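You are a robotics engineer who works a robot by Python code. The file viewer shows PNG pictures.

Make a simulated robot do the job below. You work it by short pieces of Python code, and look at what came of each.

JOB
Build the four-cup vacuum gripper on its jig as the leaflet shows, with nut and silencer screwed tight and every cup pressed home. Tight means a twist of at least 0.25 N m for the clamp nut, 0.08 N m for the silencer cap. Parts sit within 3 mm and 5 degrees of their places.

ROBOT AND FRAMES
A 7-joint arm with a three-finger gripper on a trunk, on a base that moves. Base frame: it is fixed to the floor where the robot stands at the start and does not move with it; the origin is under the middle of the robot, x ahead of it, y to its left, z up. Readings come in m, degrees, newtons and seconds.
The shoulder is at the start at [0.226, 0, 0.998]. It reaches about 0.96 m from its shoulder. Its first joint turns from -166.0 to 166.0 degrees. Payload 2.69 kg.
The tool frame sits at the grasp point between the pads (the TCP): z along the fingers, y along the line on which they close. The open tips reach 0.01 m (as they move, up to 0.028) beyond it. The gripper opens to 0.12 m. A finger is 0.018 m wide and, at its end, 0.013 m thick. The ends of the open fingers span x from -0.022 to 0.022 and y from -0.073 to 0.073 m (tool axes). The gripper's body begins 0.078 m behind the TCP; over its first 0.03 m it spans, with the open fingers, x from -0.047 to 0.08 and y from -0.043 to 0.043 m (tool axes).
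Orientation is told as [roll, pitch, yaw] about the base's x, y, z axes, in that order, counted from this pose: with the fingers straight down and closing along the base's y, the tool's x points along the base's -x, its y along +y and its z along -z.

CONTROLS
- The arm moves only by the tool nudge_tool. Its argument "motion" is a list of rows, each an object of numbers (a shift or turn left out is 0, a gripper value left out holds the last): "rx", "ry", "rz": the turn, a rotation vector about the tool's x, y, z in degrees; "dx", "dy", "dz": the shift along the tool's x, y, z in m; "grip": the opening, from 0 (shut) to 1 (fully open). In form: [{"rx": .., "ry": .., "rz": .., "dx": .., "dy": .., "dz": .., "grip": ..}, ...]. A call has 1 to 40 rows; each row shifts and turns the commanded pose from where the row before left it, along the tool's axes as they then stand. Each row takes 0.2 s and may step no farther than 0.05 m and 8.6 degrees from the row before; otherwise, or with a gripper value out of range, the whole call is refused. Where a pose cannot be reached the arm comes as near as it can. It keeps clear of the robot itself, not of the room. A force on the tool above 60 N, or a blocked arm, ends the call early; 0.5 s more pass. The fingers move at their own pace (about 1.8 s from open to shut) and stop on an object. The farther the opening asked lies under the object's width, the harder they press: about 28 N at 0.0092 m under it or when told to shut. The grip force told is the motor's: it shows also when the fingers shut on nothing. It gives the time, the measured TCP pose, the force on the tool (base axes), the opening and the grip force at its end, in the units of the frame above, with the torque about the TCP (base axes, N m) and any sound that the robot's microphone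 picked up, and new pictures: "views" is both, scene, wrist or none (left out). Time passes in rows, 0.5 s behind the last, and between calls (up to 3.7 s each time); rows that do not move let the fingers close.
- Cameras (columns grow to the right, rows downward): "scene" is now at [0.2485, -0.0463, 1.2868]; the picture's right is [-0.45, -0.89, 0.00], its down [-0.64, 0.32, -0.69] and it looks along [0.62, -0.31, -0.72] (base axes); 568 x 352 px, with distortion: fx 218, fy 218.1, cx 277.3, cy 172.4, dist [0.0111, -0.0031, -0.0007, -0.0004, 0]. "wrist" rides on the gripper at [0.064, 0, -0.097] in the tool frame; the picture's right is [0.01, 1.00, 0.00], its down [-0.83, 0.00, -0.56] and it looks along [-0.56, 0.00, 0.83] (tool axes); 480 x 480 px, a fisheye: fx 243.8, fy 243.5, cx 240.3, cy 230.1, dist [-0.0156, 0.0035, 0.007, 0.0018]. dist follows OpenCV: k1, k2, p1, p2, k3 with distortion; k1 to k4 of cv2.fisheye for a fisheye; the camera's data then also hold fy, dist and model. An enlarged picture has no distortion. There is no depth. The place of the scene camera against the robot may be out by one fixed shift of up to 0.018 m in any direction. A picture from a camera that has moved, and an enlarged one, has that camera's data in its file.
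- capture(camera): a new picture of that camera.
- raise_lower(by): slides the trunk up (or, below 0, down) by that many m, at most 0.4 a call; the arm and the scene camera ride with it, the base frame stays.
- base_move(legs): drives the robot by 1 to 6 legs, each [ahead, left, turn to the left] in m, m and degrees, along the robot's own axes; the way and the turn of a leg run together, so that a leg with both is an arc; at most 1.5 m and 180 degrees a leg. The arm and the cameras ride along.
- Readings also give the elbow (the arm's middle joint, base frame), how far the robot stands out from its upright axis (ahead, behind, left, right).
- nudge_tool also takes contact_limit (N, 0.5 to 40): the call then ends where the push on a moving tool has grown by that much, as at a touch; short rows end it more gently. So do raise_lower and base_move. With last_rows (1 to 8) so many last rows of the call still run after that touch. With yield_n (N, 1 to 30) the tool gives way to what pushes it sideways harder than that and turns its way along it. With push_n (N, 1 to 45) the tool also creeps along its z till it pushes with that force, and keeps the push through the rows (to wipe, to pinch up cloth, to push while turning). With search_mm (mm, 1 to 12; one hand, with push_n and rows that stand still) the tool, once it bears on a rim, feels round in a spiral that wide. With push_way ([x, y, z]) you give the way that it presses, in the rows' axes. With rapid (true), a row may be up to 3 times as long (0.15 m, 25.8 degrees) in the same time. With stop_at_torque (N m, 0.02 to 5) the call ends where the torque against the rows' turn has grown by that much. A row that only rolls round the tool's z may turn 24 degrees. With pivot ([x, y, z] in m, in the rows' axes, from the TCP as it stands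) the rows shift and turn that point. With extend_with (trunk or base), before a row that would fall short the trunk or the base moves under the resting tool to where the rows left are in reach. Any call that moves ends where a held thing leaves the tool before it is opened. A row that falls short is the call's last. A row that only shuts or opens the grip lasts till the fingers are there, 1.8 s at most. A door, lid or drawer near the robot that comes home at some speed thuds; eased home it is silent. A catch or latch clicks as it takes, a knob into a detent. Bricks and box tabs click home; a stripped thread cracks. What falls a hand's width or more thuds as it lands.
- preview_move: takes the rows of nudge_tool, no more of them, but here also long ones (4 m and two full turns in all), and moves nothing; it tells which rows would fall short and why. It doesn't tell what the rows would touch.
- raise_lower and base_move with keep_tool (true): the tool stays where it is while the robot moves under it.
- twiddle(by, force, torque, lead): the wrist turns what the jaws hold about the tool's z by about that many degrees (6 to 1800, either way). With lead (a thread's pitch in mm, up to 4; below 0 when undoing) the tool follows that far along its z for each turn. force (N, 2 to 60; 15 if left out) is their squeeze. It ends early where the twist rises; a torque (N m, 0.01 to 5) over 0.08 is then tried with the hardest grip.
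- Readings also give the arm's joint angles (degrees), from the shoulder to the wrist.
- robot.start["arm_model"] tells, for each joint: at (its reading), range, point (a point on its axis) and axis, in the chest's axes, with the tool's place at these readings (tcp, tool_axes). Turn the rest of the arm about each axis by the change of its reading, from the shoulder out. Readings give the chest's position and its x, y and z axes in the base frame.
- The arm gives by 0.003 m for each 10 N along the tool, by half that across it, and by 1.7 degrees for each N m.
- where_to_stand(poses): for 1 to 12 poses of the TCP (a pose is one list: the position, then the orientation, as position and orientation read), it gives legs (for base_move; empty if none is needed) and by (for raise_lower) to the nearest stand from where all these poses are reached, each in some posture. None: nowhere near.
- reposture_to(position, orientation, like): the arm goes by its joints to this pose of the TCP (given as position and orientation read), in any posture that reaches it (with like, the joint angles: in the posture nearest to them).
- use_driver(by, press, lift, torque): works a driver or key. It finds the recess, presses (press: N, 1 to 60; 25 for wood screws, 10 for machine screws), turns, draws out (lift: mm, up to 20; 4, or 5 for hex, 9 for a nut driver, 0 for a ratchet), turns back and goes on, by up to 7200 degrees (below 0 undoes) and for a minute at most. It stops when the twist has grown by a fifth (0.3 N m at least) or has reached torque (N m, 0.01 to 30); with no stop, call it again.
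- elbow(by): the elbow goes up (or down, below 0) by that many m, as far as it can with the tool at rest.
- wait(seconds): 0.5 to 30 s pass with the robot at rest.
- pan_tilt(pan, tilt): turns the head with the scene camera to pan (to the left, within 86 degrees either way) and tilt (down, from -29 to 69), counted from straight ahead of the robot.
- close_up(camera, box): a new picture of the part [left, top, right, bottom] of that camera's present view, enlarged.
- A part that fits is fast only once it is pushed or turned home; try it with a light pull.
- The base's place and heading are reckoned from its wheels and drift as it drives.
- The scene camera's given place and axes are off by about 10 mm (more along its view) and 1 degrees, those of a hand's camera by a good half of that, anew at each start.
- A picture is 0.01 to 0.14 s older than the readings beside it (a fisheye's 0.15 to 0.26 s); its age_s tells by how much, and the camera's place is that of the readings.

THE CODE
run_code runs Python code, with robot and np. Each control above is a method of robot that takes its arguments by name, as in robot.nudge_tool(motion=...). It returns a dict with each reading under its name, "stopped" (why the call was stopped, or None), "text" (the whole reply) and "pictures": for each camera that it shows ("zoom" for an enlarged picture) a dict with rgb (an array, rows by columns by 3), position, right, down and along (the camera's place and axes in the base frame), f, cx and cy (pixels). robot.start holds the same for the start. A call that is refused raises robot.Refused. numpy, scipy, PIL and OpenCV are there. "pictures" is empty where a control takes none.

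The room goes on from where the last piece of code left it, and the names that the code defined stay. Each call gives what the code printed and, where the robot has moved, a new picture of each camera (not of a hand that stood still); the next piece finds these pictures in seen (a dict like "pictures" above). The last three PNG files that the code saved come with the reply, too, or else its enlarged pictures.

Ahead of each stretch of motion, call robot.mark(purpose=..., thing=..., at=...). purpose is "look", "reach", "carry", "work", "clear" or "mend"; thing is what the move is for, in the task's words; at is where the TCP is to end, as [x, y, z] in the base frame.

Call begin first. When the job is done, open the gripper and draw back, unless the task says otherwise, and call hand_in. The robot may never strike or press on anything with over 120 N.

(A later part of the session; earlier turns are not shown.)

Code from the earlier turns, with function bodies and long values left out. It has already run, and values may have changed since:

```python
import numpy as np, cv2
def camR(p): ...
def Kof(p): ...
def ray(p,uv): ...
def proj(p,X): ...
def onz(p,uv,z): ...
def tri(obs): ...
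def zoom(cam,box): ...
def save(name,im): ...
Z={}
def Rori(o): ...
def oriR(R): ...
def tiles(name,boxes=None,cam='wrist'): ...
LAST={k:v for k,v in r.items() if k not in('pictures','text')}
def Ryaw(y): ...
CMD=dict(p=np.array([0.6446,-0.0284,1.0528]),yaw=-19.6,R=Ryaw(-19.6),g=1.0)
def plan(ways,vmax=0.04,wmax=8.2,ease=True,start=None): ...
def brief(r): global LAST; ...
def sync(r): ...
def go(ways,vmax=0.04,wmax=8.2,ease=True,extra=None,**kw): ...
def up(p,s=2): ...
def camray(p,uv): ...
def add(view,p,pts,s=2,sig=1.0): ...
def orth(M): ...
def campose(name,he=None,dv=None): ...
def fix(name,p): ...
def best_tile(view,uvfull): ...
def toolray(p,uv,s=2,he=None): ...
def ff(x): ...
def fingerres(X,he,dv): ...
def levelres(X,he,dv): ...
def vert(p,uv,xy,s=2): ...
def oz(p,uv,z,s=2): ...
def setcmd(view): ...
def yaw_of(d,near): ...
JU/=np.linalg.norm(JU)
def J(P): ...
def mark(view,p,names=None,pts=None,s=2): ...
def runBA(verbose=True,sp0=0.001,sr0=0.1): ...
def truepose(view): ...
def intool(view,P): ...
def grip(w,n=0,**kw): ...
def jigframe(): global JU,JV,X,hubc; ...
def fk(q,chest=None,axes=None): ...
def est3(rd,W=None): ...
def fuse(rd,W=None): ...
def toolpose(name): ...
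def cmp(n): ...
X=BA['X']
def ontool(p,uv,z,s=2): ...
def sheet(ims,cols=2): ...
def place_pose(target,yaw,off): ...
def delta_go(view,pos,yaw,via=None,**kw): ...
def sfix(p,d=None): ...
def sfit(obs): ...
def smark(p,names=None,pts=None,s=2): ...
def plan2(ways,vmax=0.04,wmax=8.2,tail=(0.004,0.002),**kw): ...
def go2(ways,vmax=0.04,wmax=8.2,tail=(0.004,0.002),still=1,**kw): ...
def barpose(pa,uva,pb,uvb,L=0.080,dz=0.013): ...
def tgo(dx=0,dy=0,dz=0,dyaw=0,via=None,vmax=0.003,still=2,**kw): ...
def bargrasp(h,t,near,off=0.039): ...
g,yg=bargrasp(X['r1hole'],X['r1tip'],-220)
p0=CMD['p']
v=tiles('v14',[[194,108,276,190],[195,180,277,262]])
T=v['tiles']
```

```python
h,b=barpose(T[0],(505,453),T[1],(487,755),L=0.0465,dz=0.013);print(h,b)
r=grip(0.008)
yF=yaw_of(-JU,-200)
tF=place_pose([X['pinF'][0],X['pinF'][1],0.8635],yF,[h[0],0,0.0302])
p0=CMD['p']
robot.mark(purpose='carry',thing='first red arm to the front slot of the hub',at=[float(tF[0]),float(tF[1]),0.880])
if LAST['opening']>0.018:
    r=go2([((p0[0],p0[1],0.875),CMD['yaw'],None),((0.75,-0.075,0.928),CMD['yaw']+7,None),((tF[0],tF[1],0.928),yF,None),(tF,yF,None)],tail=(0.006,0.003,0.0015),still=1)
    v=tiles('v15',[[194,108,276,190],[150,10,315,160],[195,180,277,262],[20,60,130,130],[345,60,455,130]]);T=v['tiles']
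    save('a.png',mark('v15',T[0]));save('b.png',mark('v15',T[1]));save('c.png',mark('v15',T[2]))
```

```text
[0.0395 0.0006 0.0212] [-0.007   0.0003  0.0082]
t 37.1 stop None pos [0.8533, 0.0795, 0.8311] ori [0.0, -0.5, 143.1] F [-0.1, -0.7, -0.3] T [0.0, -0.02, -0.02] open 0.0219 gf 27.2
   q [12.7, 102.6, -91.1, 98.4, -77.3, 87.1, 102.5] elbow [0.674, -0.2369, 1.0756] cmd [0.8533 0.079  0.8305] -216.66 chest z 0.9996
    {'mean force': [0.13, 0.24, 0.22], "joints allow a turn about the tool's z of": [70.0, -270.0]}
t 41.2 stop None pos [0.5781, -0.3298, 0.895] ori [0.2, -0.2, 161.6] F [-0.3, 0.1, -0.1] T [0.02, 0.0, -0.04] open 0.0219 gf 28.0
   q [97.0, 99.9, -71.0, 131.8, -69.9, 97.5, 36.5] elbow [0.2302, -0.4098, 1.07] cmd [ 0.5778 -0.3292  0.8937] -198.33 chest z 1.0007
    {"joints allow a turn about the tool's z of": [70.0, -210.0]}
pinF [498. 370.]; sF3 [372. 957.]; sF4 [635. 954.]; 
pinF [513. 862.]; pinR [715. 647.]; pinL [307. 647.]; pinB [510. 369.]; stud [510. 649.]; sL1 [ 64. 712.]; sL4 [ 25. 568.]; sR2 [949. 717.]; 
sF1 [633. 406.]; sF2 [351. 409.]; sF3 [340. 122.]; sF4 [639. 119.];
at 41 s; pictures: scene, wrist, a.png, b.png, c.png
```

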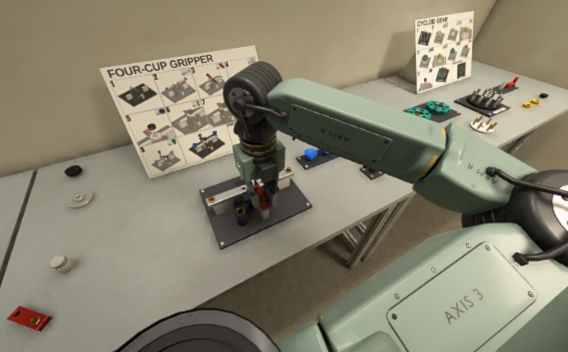

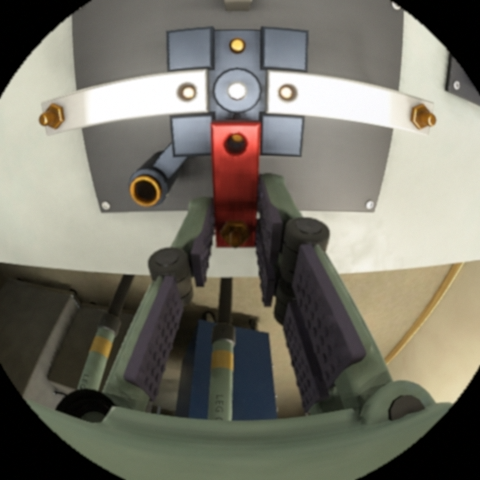

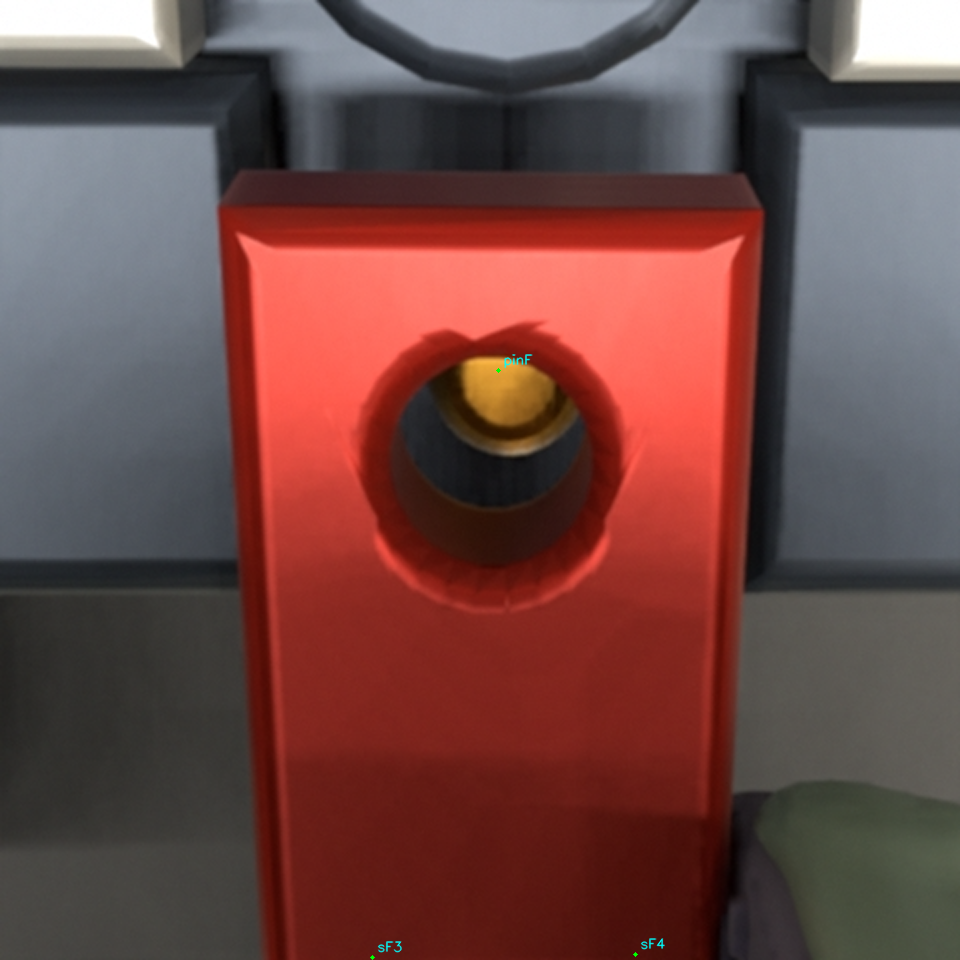

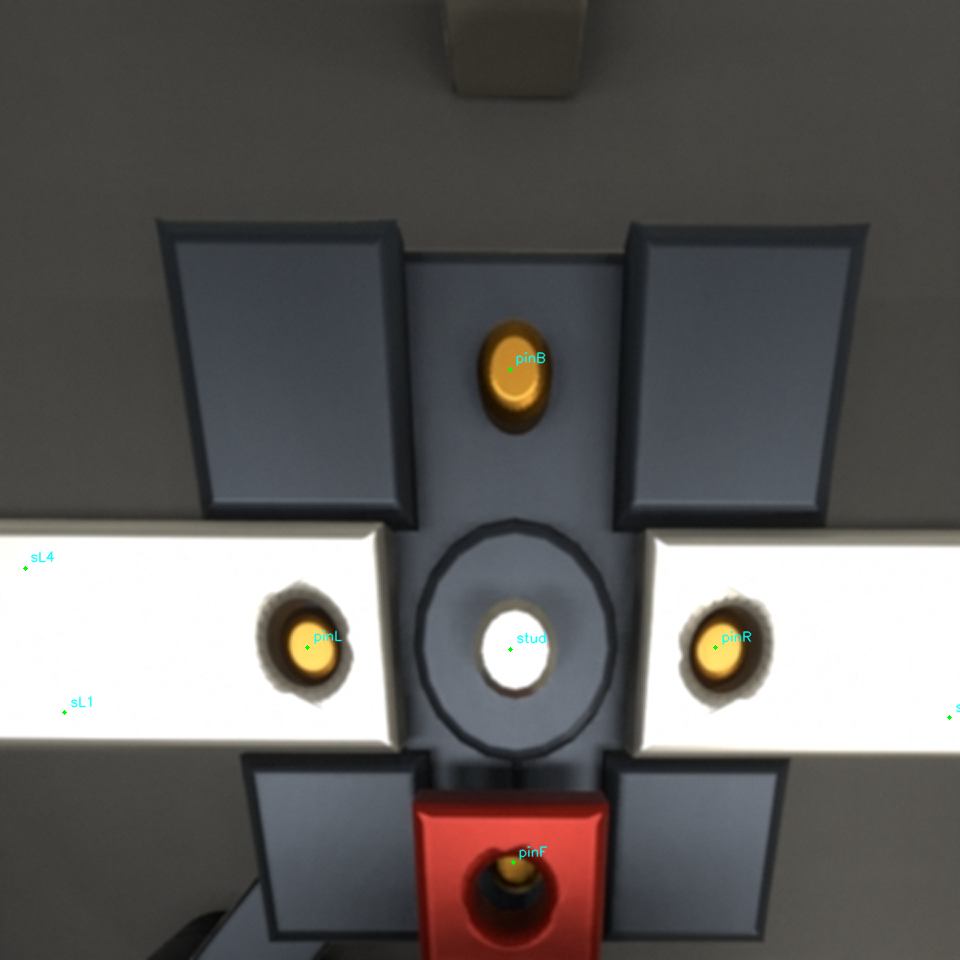

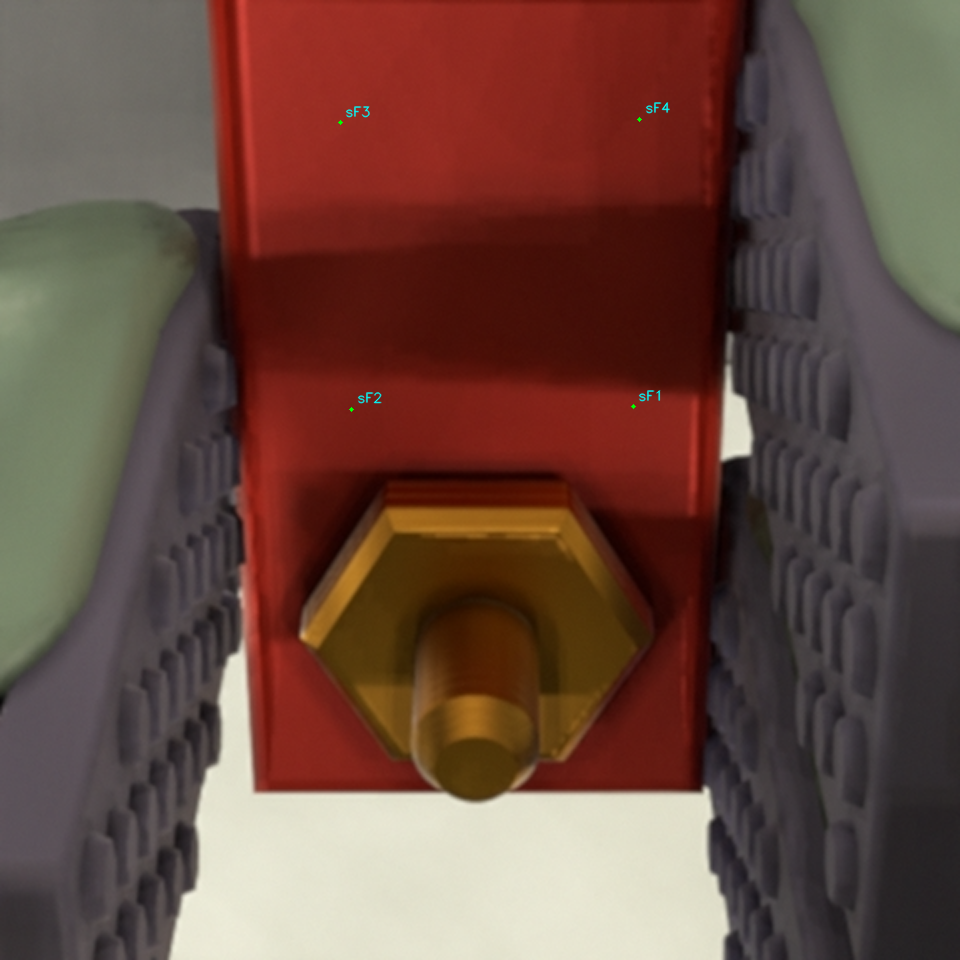

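```python
add('v15',T[1],dict(pinR=(719,650),pinL=(312,647),pinB=(514,370),stud=(515,649)))
add('v15',T[0],dict(pinF=(509,383)),sig=2)
T[3]=zoom('wrist',[25,95,75,140]);T[4]=zoom('wrist',[402,95,452,140]);T.append(zoom('wrist',[118,160,178,220]));T.append(zoom('wrist',[350,185,390,225]));T.append(zoom('wrist',[85,185,125,225]));T.append(zoom('wrist',[435,60,480,105]))
save('a.png',sheet([mark('v15',T[i],s=1) for i in (3,4,5,6)]));save('b.png',sheet([mark('v15',T[i],s=1) for i in (7,8)]))
```

```text
sL2 [416. 336.]; sL3 [356. 204.]; 

tube [231. 263.]; 
scFR [214. 242.]; 
scFL [254. 254.]; 
scBR [143. 151.];
at 41 s; pictures: a.png, b.png
```

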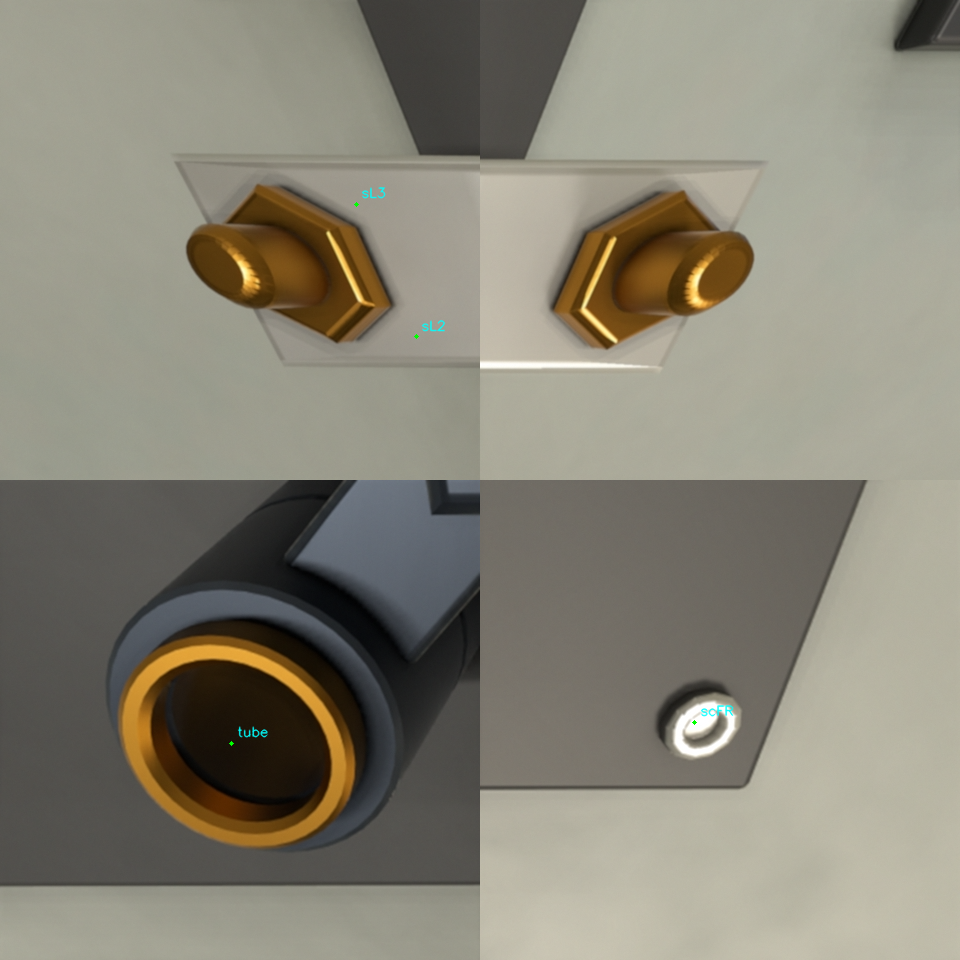

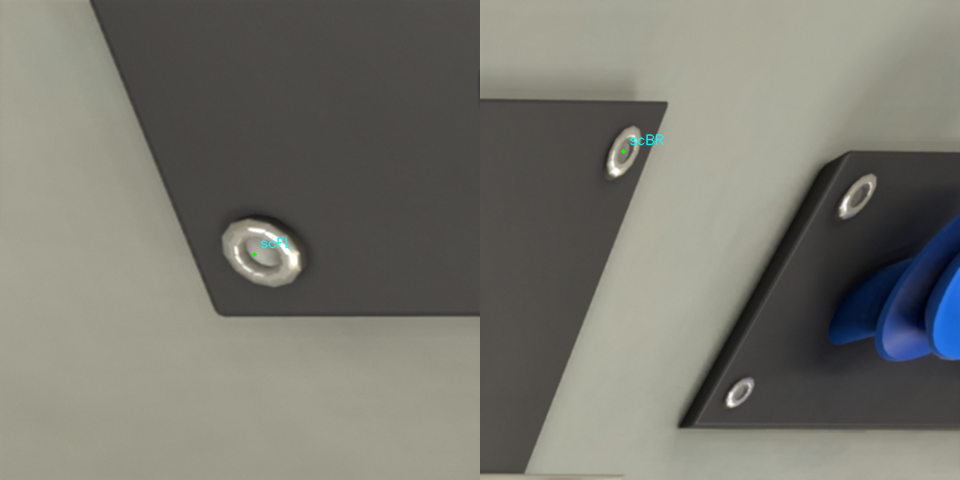

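```python
add('v15',T[3],dict(barbL=(218,264)),s=1);add('v15',T[4],dict(barbR=(244,270)),s=1);add('v15',T[5],dict(tube=(238,262)),s=1,sig=1.5)
add('v15',T[6],dict(scFR=(223,245)),s=1);add('v15',T[7],dict(scFL=(261,252)),s=1);add('v15',T[8],dict(scBR=(143,152),rk1=(377,196),rk2=(260,392)),s=1)
runBA(['tube','pinF','pinB','stud'],sp0=0.0006,sr0=0.07);jigframe();cmp('v15')
print('pin',intool('v15',X['pinF']))
h,b=barpose(T[0],(492,463),T[2],(475,769),L=0.0463);print(h,b,np.degrees(np.arctan2((h-b)[1],(h-b)[0])))
p,R=truepose('v15');print('slot dir in tool', np.degrees(np.arctan2((R.T@JU)[1],(R.T@JU)[0])))
print(ontool(T[0],(219,207),h[2]+0.001),ontool(T[0],(763,210),h[2]+0.001),ontool(T[2],(255,792),h[2]+0.001),ontool(T[2],(703,792),h[2]+0.001))
```

```text
rms 0.48 he mm [-1.33  1.15  9.95] +- [0.23 0.21 0.5 ] deg [-0.41   0.617  0.049] +- [0.044 0.053 0.075]
  v3b [ 0.27 -0.63 -0.45] [0.024 0.007 0.005]
  v4 [-0.17  0.02 -0.39] [ 0.036  0.024 -0.007]
  v5 [ 0.09 -0.27  0.11] [-0.045  0.028 -0.012]
  v6 [-0.21  0.03  0.16] [-0.005 -0.028 -0.011]
  v9 [-0.9  -0.81  3.72] [ 0.06  -0.022  0.143]
  v10 [ 0.17 -0.18 -0.63] [-0.008  0.    -0.01 ]
  v11 [0.24 0.35 1.44] [ 0.03  -0.042 -0.015]
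  v15 [ 0.18  0.28 -0.01] [ 0.058 -0.02   0.015]
  outliers []
   tube [ 0.6032 -0.2797  0.855 ] [0.3 0.3 0.6]
   pinF [ 0.6152 -0.3417  0.8576] [0.3 0.3 0.6]
   pinB [ 0.6608 -0.3568  0.8575] [0.3 0.3 0.6]
   stud [ 0.6381 -0.3492  0.8842] [0.3 0.3 0.7]
v15 [ 0.578  -0.3285  0.895 ] [  0.16  -0.23 161.59] (array([ 0.1, -1.3,  0. ]), array([-0.05, -0.01,  0.01])) (array([ 0.2, -0.4,  0.5]), array([-0.08,  0.04,  0.  ])) (array([-1.2,  1. , -0.9]), array([-0.03,  0.  , -0.08]))
pin [0.0395 0.0007 0.0372]
[0.0394 0.     0.0202] [-0.0069 -0.0002  0.0072] 0.3061843156848107
slot dir in tool -0.09105663100331786
[ 0.0491 -0.0109  0.0212] [0.049  0.0111 0.0212] [-0.0188 -0.0112  0.0212] [-0.0189  0.0107  0.0212]
at 41 s; pictures: none, as the robot has not moved
```

```python
r=tgo(dx=0.0001,dy=0.0007,dz=0.0168,via=0.2,vmax=0.0025,contact_limit=7,still=1)
v=tiles('v16',[[194,108,276,190]]);T=v['tiles']
save('a.png',mark('v16',T[0]));Z['s13']=zoom('scene',[195,150,305,225]);save('b.png',up(Z['s13']))
```

```text
t 43.3 stop stopped in row 8: the force on the tool changed by as much as was asked; the commanded pose now lies on the row's line, as far along as the tool got pos [0.5785, -0.3302, 0.8812] ori [0.1, 0.0, 161.6] F [0.6, -0.8, -0.4] T [0.01, 0.01, 0.0] open 0.0219 gf 27.7
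   q [97.3, 99.0, -72.8, 132.7, -71.8, 96.4, 36.5] elbow [0.23, -0.4113, 1.069] cmd [ 0.5777 -0.3299  0.8817] -198.33 chest z 1.0006
    {"joints allow a turn about the tool's z of": [90.0, -210.0], 'stopped in row 8': "the force on the tool changed by as much as was asked; the commanded pose now lies on the row's line, as far along as the tool got"}
   fused [ 0.5782 -0.3297  0.8817]
pinF [492. 436.];
at 43 s; pictures: scene, wrist, a.png, b.png
```

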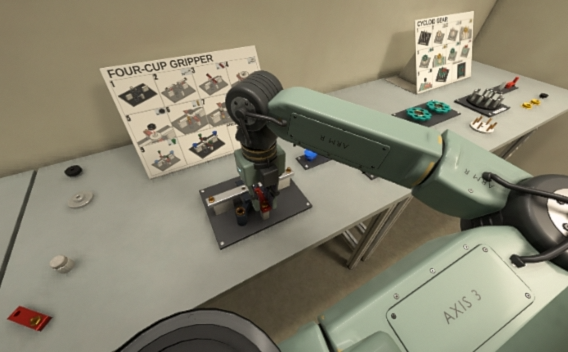

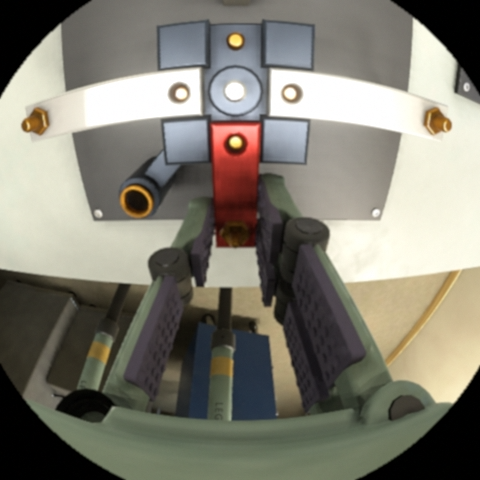

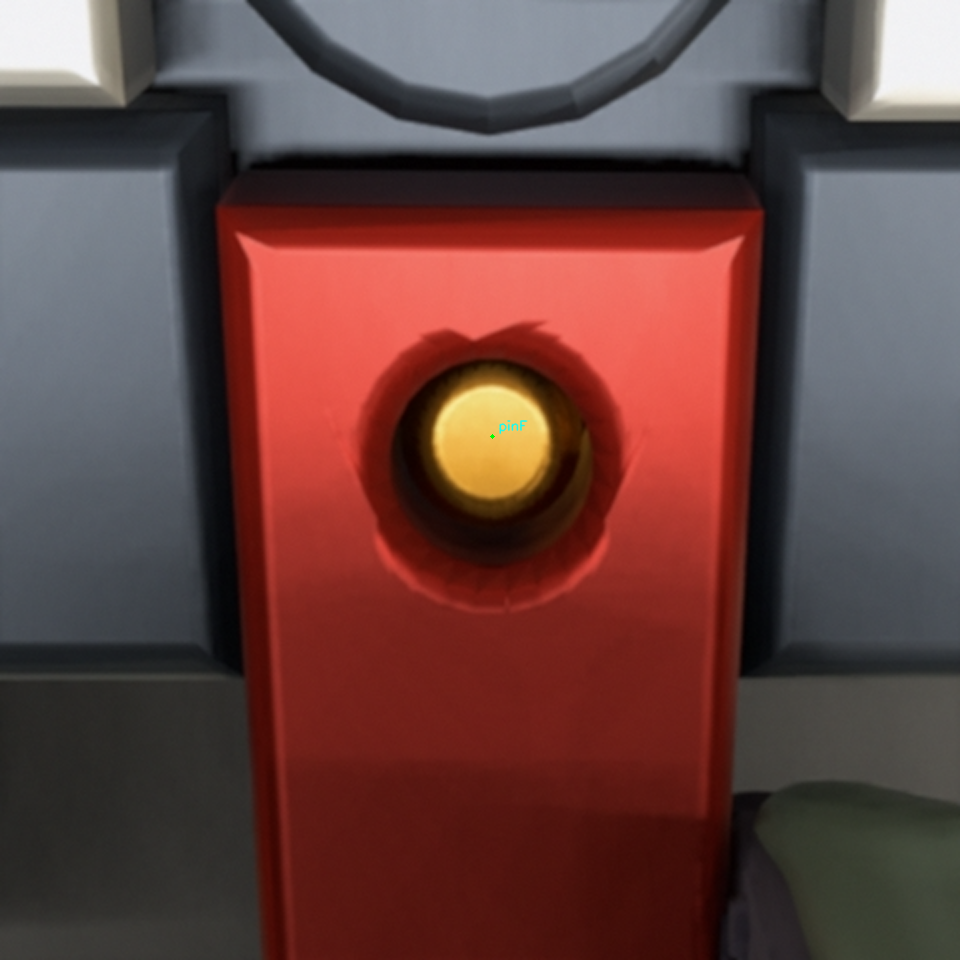

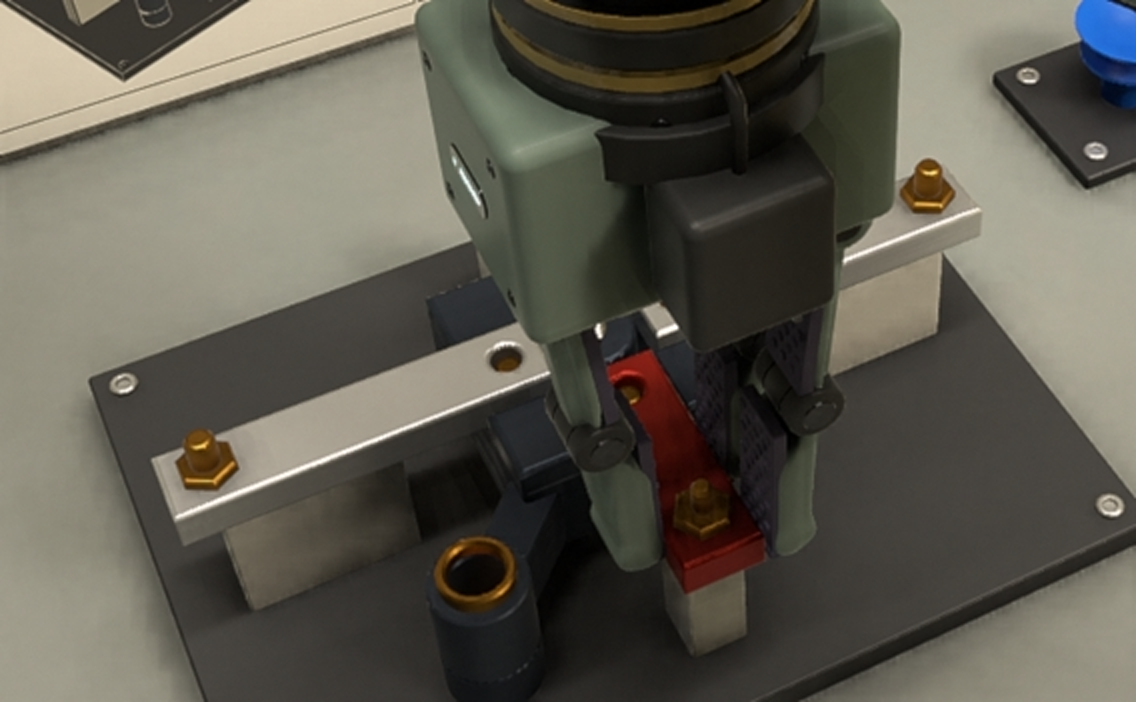

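```python
robot.mark(purpose='clear',thing='first red arm',at=[0.578,-0.33,0.92])
r=grip(0.036)
g,yg=bargrasp(X['r2hole'],X['r2tip'],-150);print(g,yg)
p0=CMD['p']
robot.mark(purpose='reach',thing='second red arm',at=[float(x) for x in g])
r=go2([((p0[0],p0[1],0.922),CMD['yaw'],None),((g[0]-0.02,g[1]-0.06,0.90),yg,0.038/0.12),((g[0],g[1],0.875),yg,None),(g,yg,None)],tail=(0.007,0.004,0.002),still=1)
v=tiles('v17',[[194,108,276,190],[195,180,277,262]]);T=v['tiles']
save('a.png',mark('v17',T[0]));save('b.png',mark('v17',T[1]))
```

```text
t 43.8 stop None pos [0.5785, -0.3302, 0.8811] ori [0.1, 0.0, 161.6] F [-0.3, 0.4, -0.5] T [0.02, 0.03, -0.02] open 0.0363 gf 0.0
   q [97.3, 98.9, -72.8, 132.7, -71.8, 96.4, 36.5] elbow [0.23, -0.4113, 1.069] cmd [ 0.5777 -0.3299  0.8817] -198.33 chest z 1.0007
    {'mean force': [0.53, -0.36, 0.27], "joints allow a turn about the tool's z of": [90.0, -210.0]}
[0.7149 0.1044 0.8305] -150.5095277595993
t 47.9 stop None pos [0.715, 0.1037, 0.8295] ori [0.0, -0.2, -150.6] F [-0.4, 0.5, -0.5] T [0.03, 0.02, -0.01] open 0.0383 gf 0.1
   q [16.1, 105.6, -87.8, 123.0, -75.6, 83.4, 57.2] elbow [0.6636, -0.2517, 1.0989] cmd [0.7149 0.1044 0.8305] -150.51 chest z 1.0007
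    {"joints allow a turn about the tool's z of": [120.0, -230.0]}
r2hole [497. 478.]; r2c [761. 238.]; r2d [219. 234.]; 
r2tip [487. 790.]; r2a [278. 812.]; r2b [704. 806.];
at 48 s; pictures: scene, wrist, a.png, b.png
```

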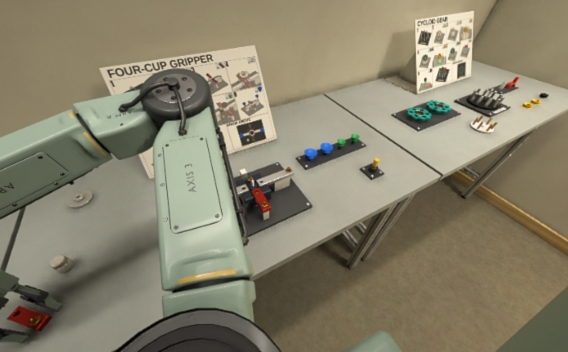

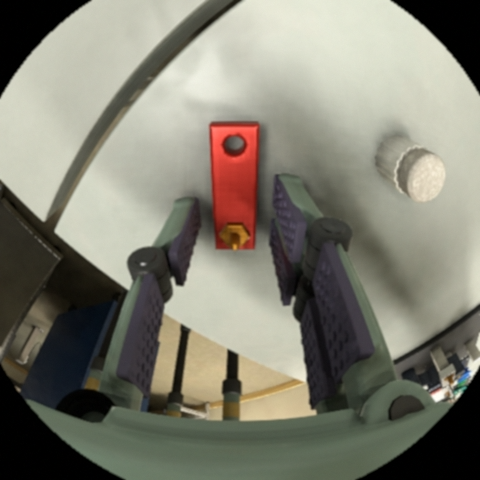

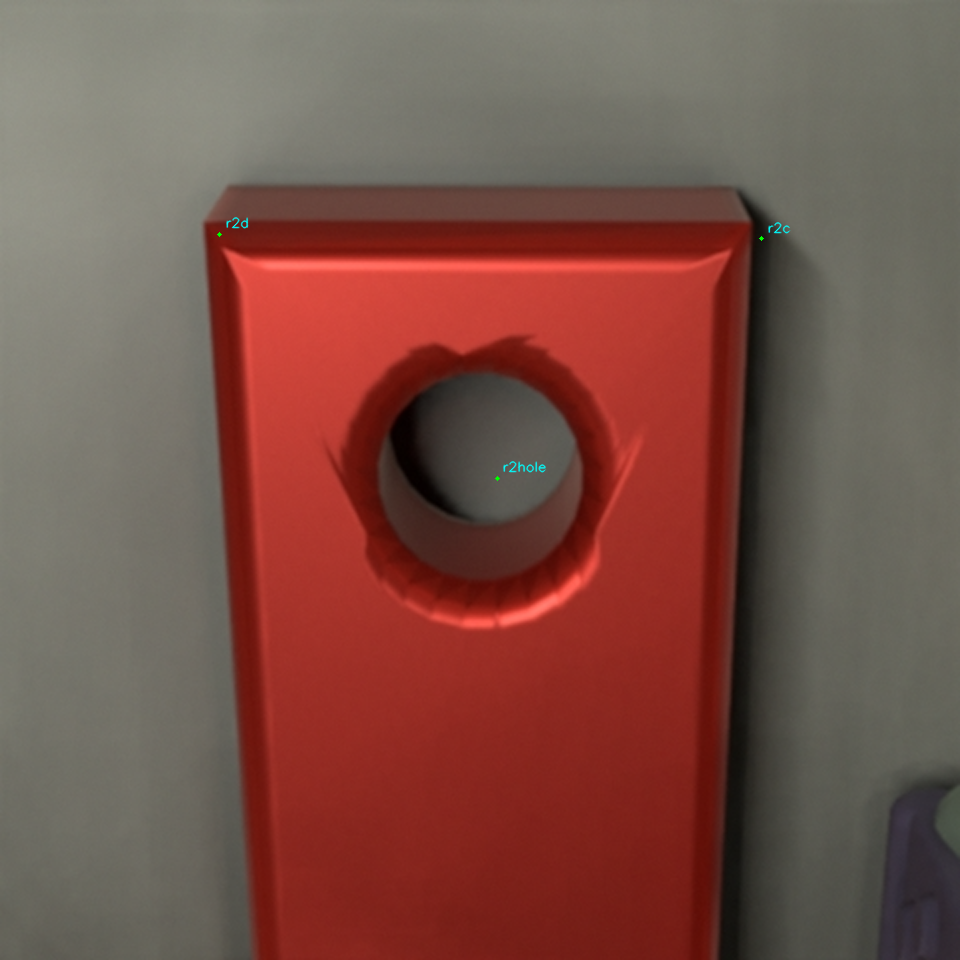

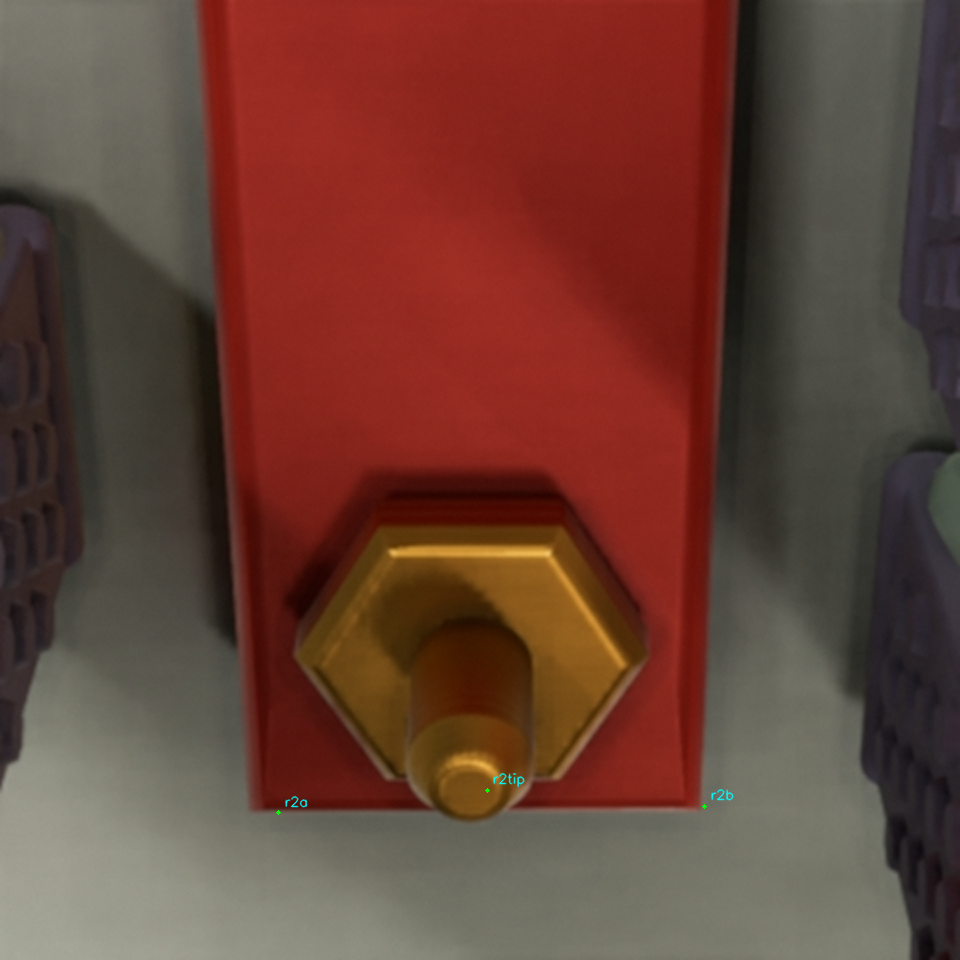

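```python
T.append(zoom('wrist',[368,128,452,212]))
add('v17',T[0],dict(r2hole=(480,477)),sig=1.5);add('v17',T[1],dict(r2tip=(469,789)))
h,b=barpose(T[0],(480,477),T[1],(469,789),L=0.0463,dz=0.013);print(h,b)
silim=mark('v17',T[2])
r=grip(0.008)
yB=yaw_of(JU,-20)
tB=place_pose([X['pinB'][0],X['pinB'][1],0.8635],yB,[h[0],0,0.0302])
p0=CMD['p']
robot.mark(purpose='carry',thing='second red arm to the back slot of the hub',at=[float(tB[0]),float(tB[1]),0.880])
if LAST['opening']>0.018:
    r=go2([((p0[0],p0[1],0.87),CMD['yaw']+4,None),((0.71,-0.04,0.928),CMD['yaw']+42,None),((tB[0],tB[1],0.928),yB-4,None),(tB,yB,None)],tail=(0.006,0.003,0.0015),still=1)
    v=tiles('v18',[[194,108,276,190],[150,10,315,160],[195,180,277,262]]);T=v['tiles']
    save('a.png',mark('v18',T[0]));save('b.png',mark('v18',T[1]));save('c.png',mark('v18',T[2]))
```

```text
[ 0.039  -0.0005  0.0193] [-0.0073 -0.0004  0.0063]
siltop [566. 606.]; 
t 48.9 stop None pos [0.715, 0.1037, 0.8295] ori [0.0, -0.1, -150.6] F [0.4, -0.5, -0.5] T [0.0, 0.01, -0.01] open 0.0218 gf 27.3
   q [16.1, 105.6, -87.8, 123.0, -75.6, 83.4, 57.2] elbow [0.6612, -0.249, 1.0963] cmd [0.7149 0.1044 0.8305] -150.51 chest z 1.0007
    {'mean force': [-0.06, 0.16, 0.15], "joints allow a turn about the tool's z of": [120.0, -230.0]}
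t 53.7 stop None pos [0.6998, -0.3694, 0.8913] ori [0.2, 0.1, -18.7] F [0.3, -0.5, -0.7] T [0.0, -0.02, 0.0] open 0.0218 gf 28.2
   q [78.0, 100.4, -77.7, 111.0, -75.6, 97.5, -146.0] elbow [0.3474, -0.432, 1.069] cmd [ 0.6978 -0.369   0.8937] -18.32 chest z 1.0003
    {"joints allow a turn about the tool's z of": [130.0, -20.0]}
pinB [483. 370.]; 
pinF [501. 354.]; pinR [295. 641.]; pinL [713. 641.]; pinB [508. 862.]; stud [502. 641.]; sR2 [ 17. 564.]; sR3 [ 45. 716.]; 
sB1 [323. 138.]; sB2 [630. 135.]; sB3 [623. 428.]; sB4 [336. 431.];
at 54 s; pictures: scene, wrist, a.png, b.png, c.png
```

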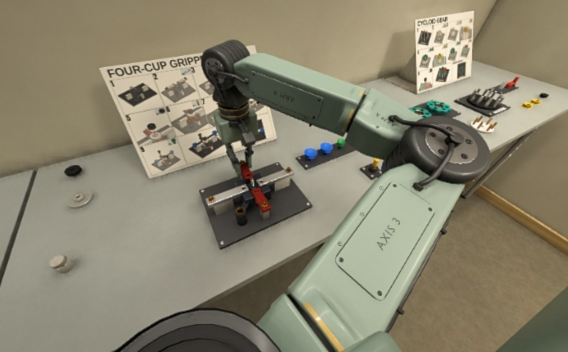

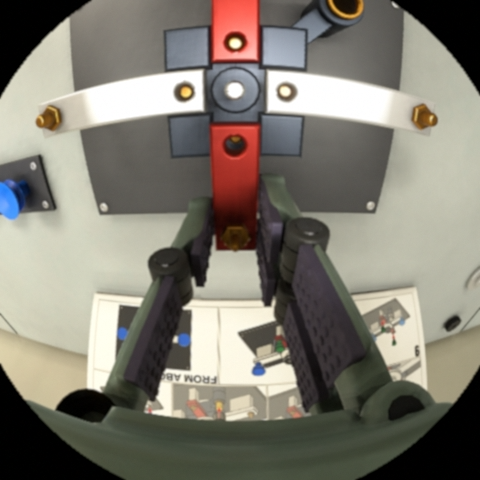

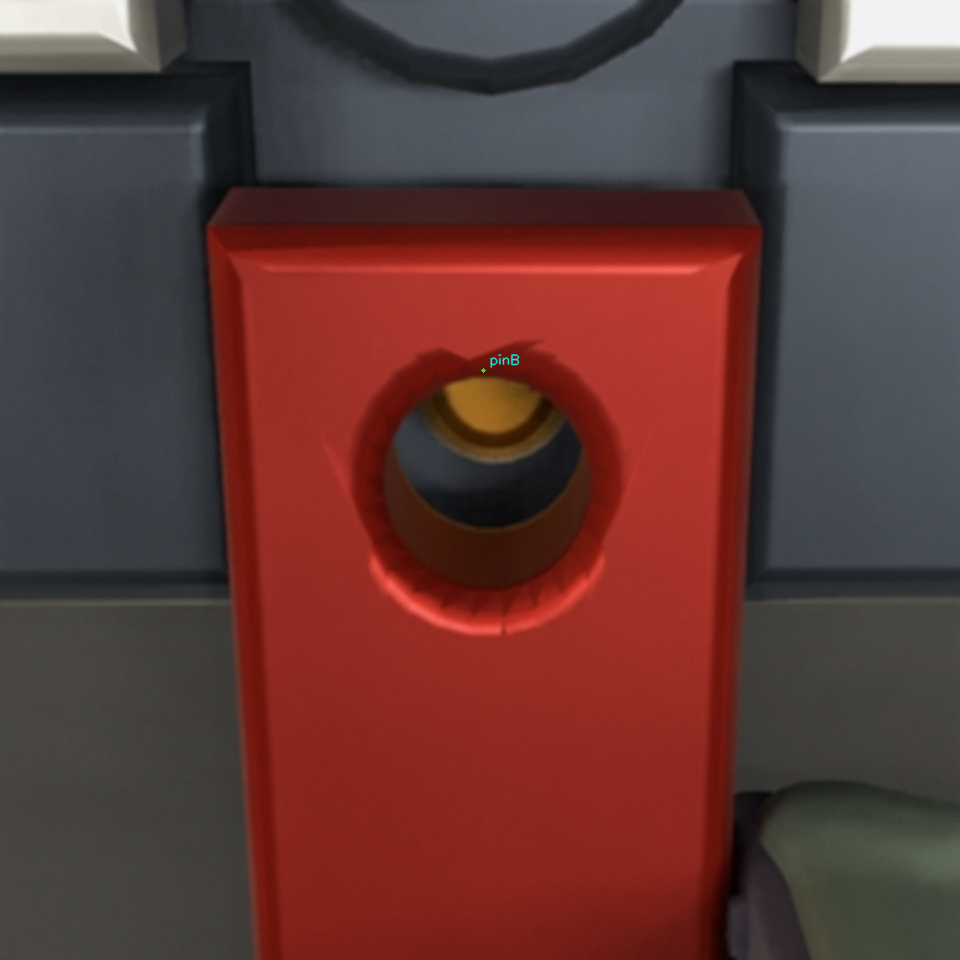

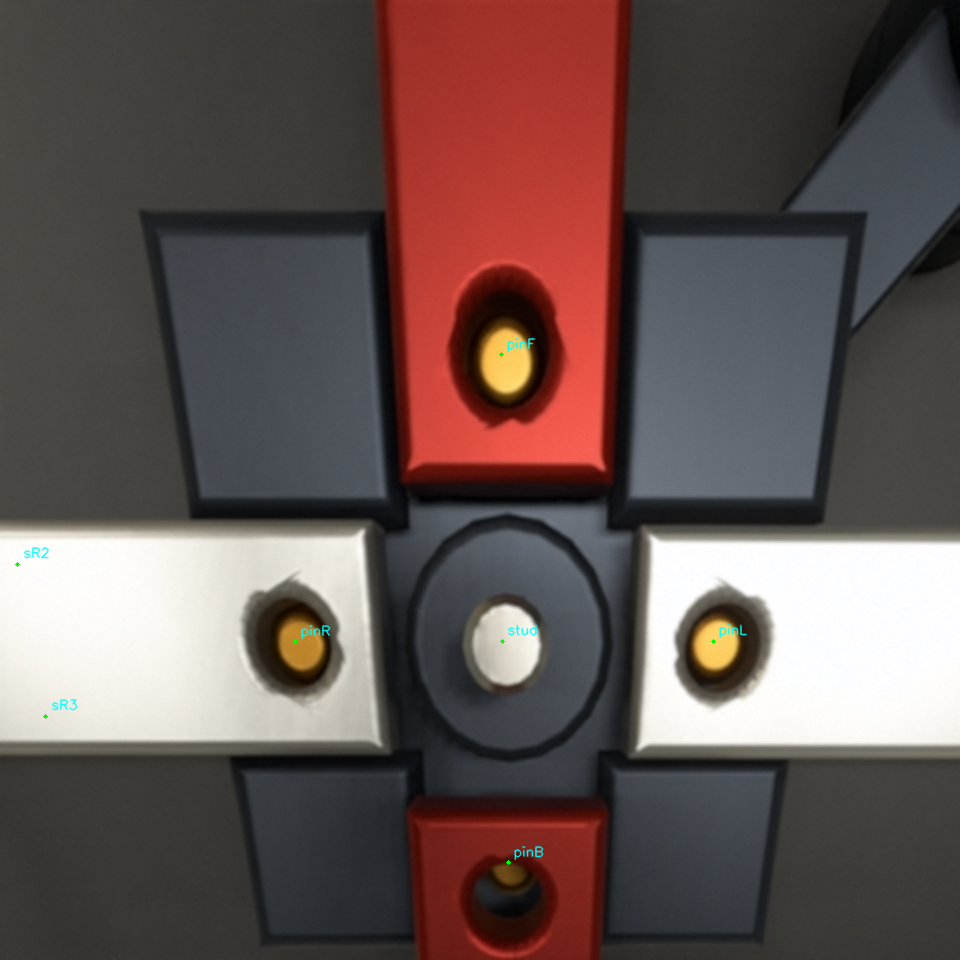

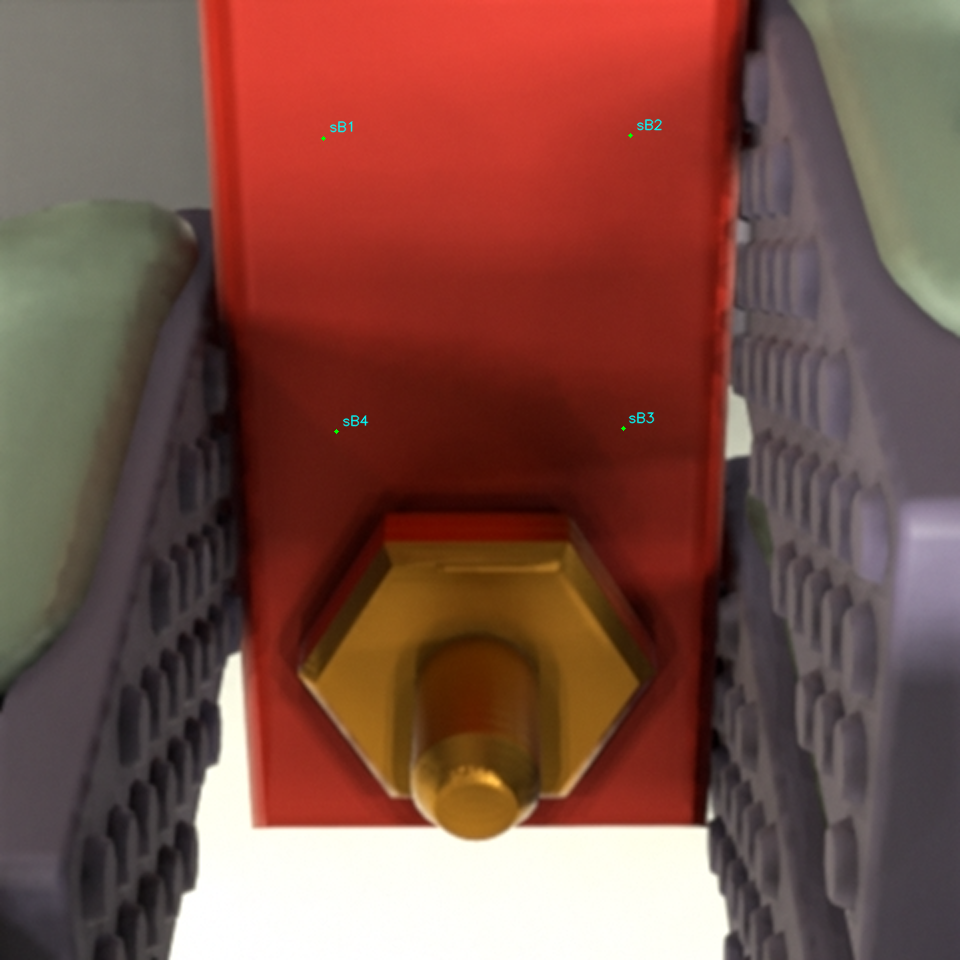

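```python
add('v18',T[1],dict(pinR=(301,643),pinL=(716,645),pinF=(506,359),stud=(505,644)))
add('v18',T[0],dict(pinB=(492,388)),sig=2.5)
for b in [[22,95,72,140],[402,95,452,140],[350,185,390,225],[85,187,125,227],[0,150,62,225],[435,305,470,340]]: T.append(zoom('wrist',b))
save('a.png',sheet([mark('v18',T[i],s=1) for i in (3,4,5,6)]));save('b.png',sheet([mark('v18',T[i],s=1) for i in (7,8)]));save('c.png',silim)
```

```text
sL2 [114. 190.]; sL3 [ 56. 327.]; 
scBL [228. 254.]; 
scBR [236. 251.]; 

nut [231. 248.];
at 54 s; pictures: a.png, b.png, c.png
```

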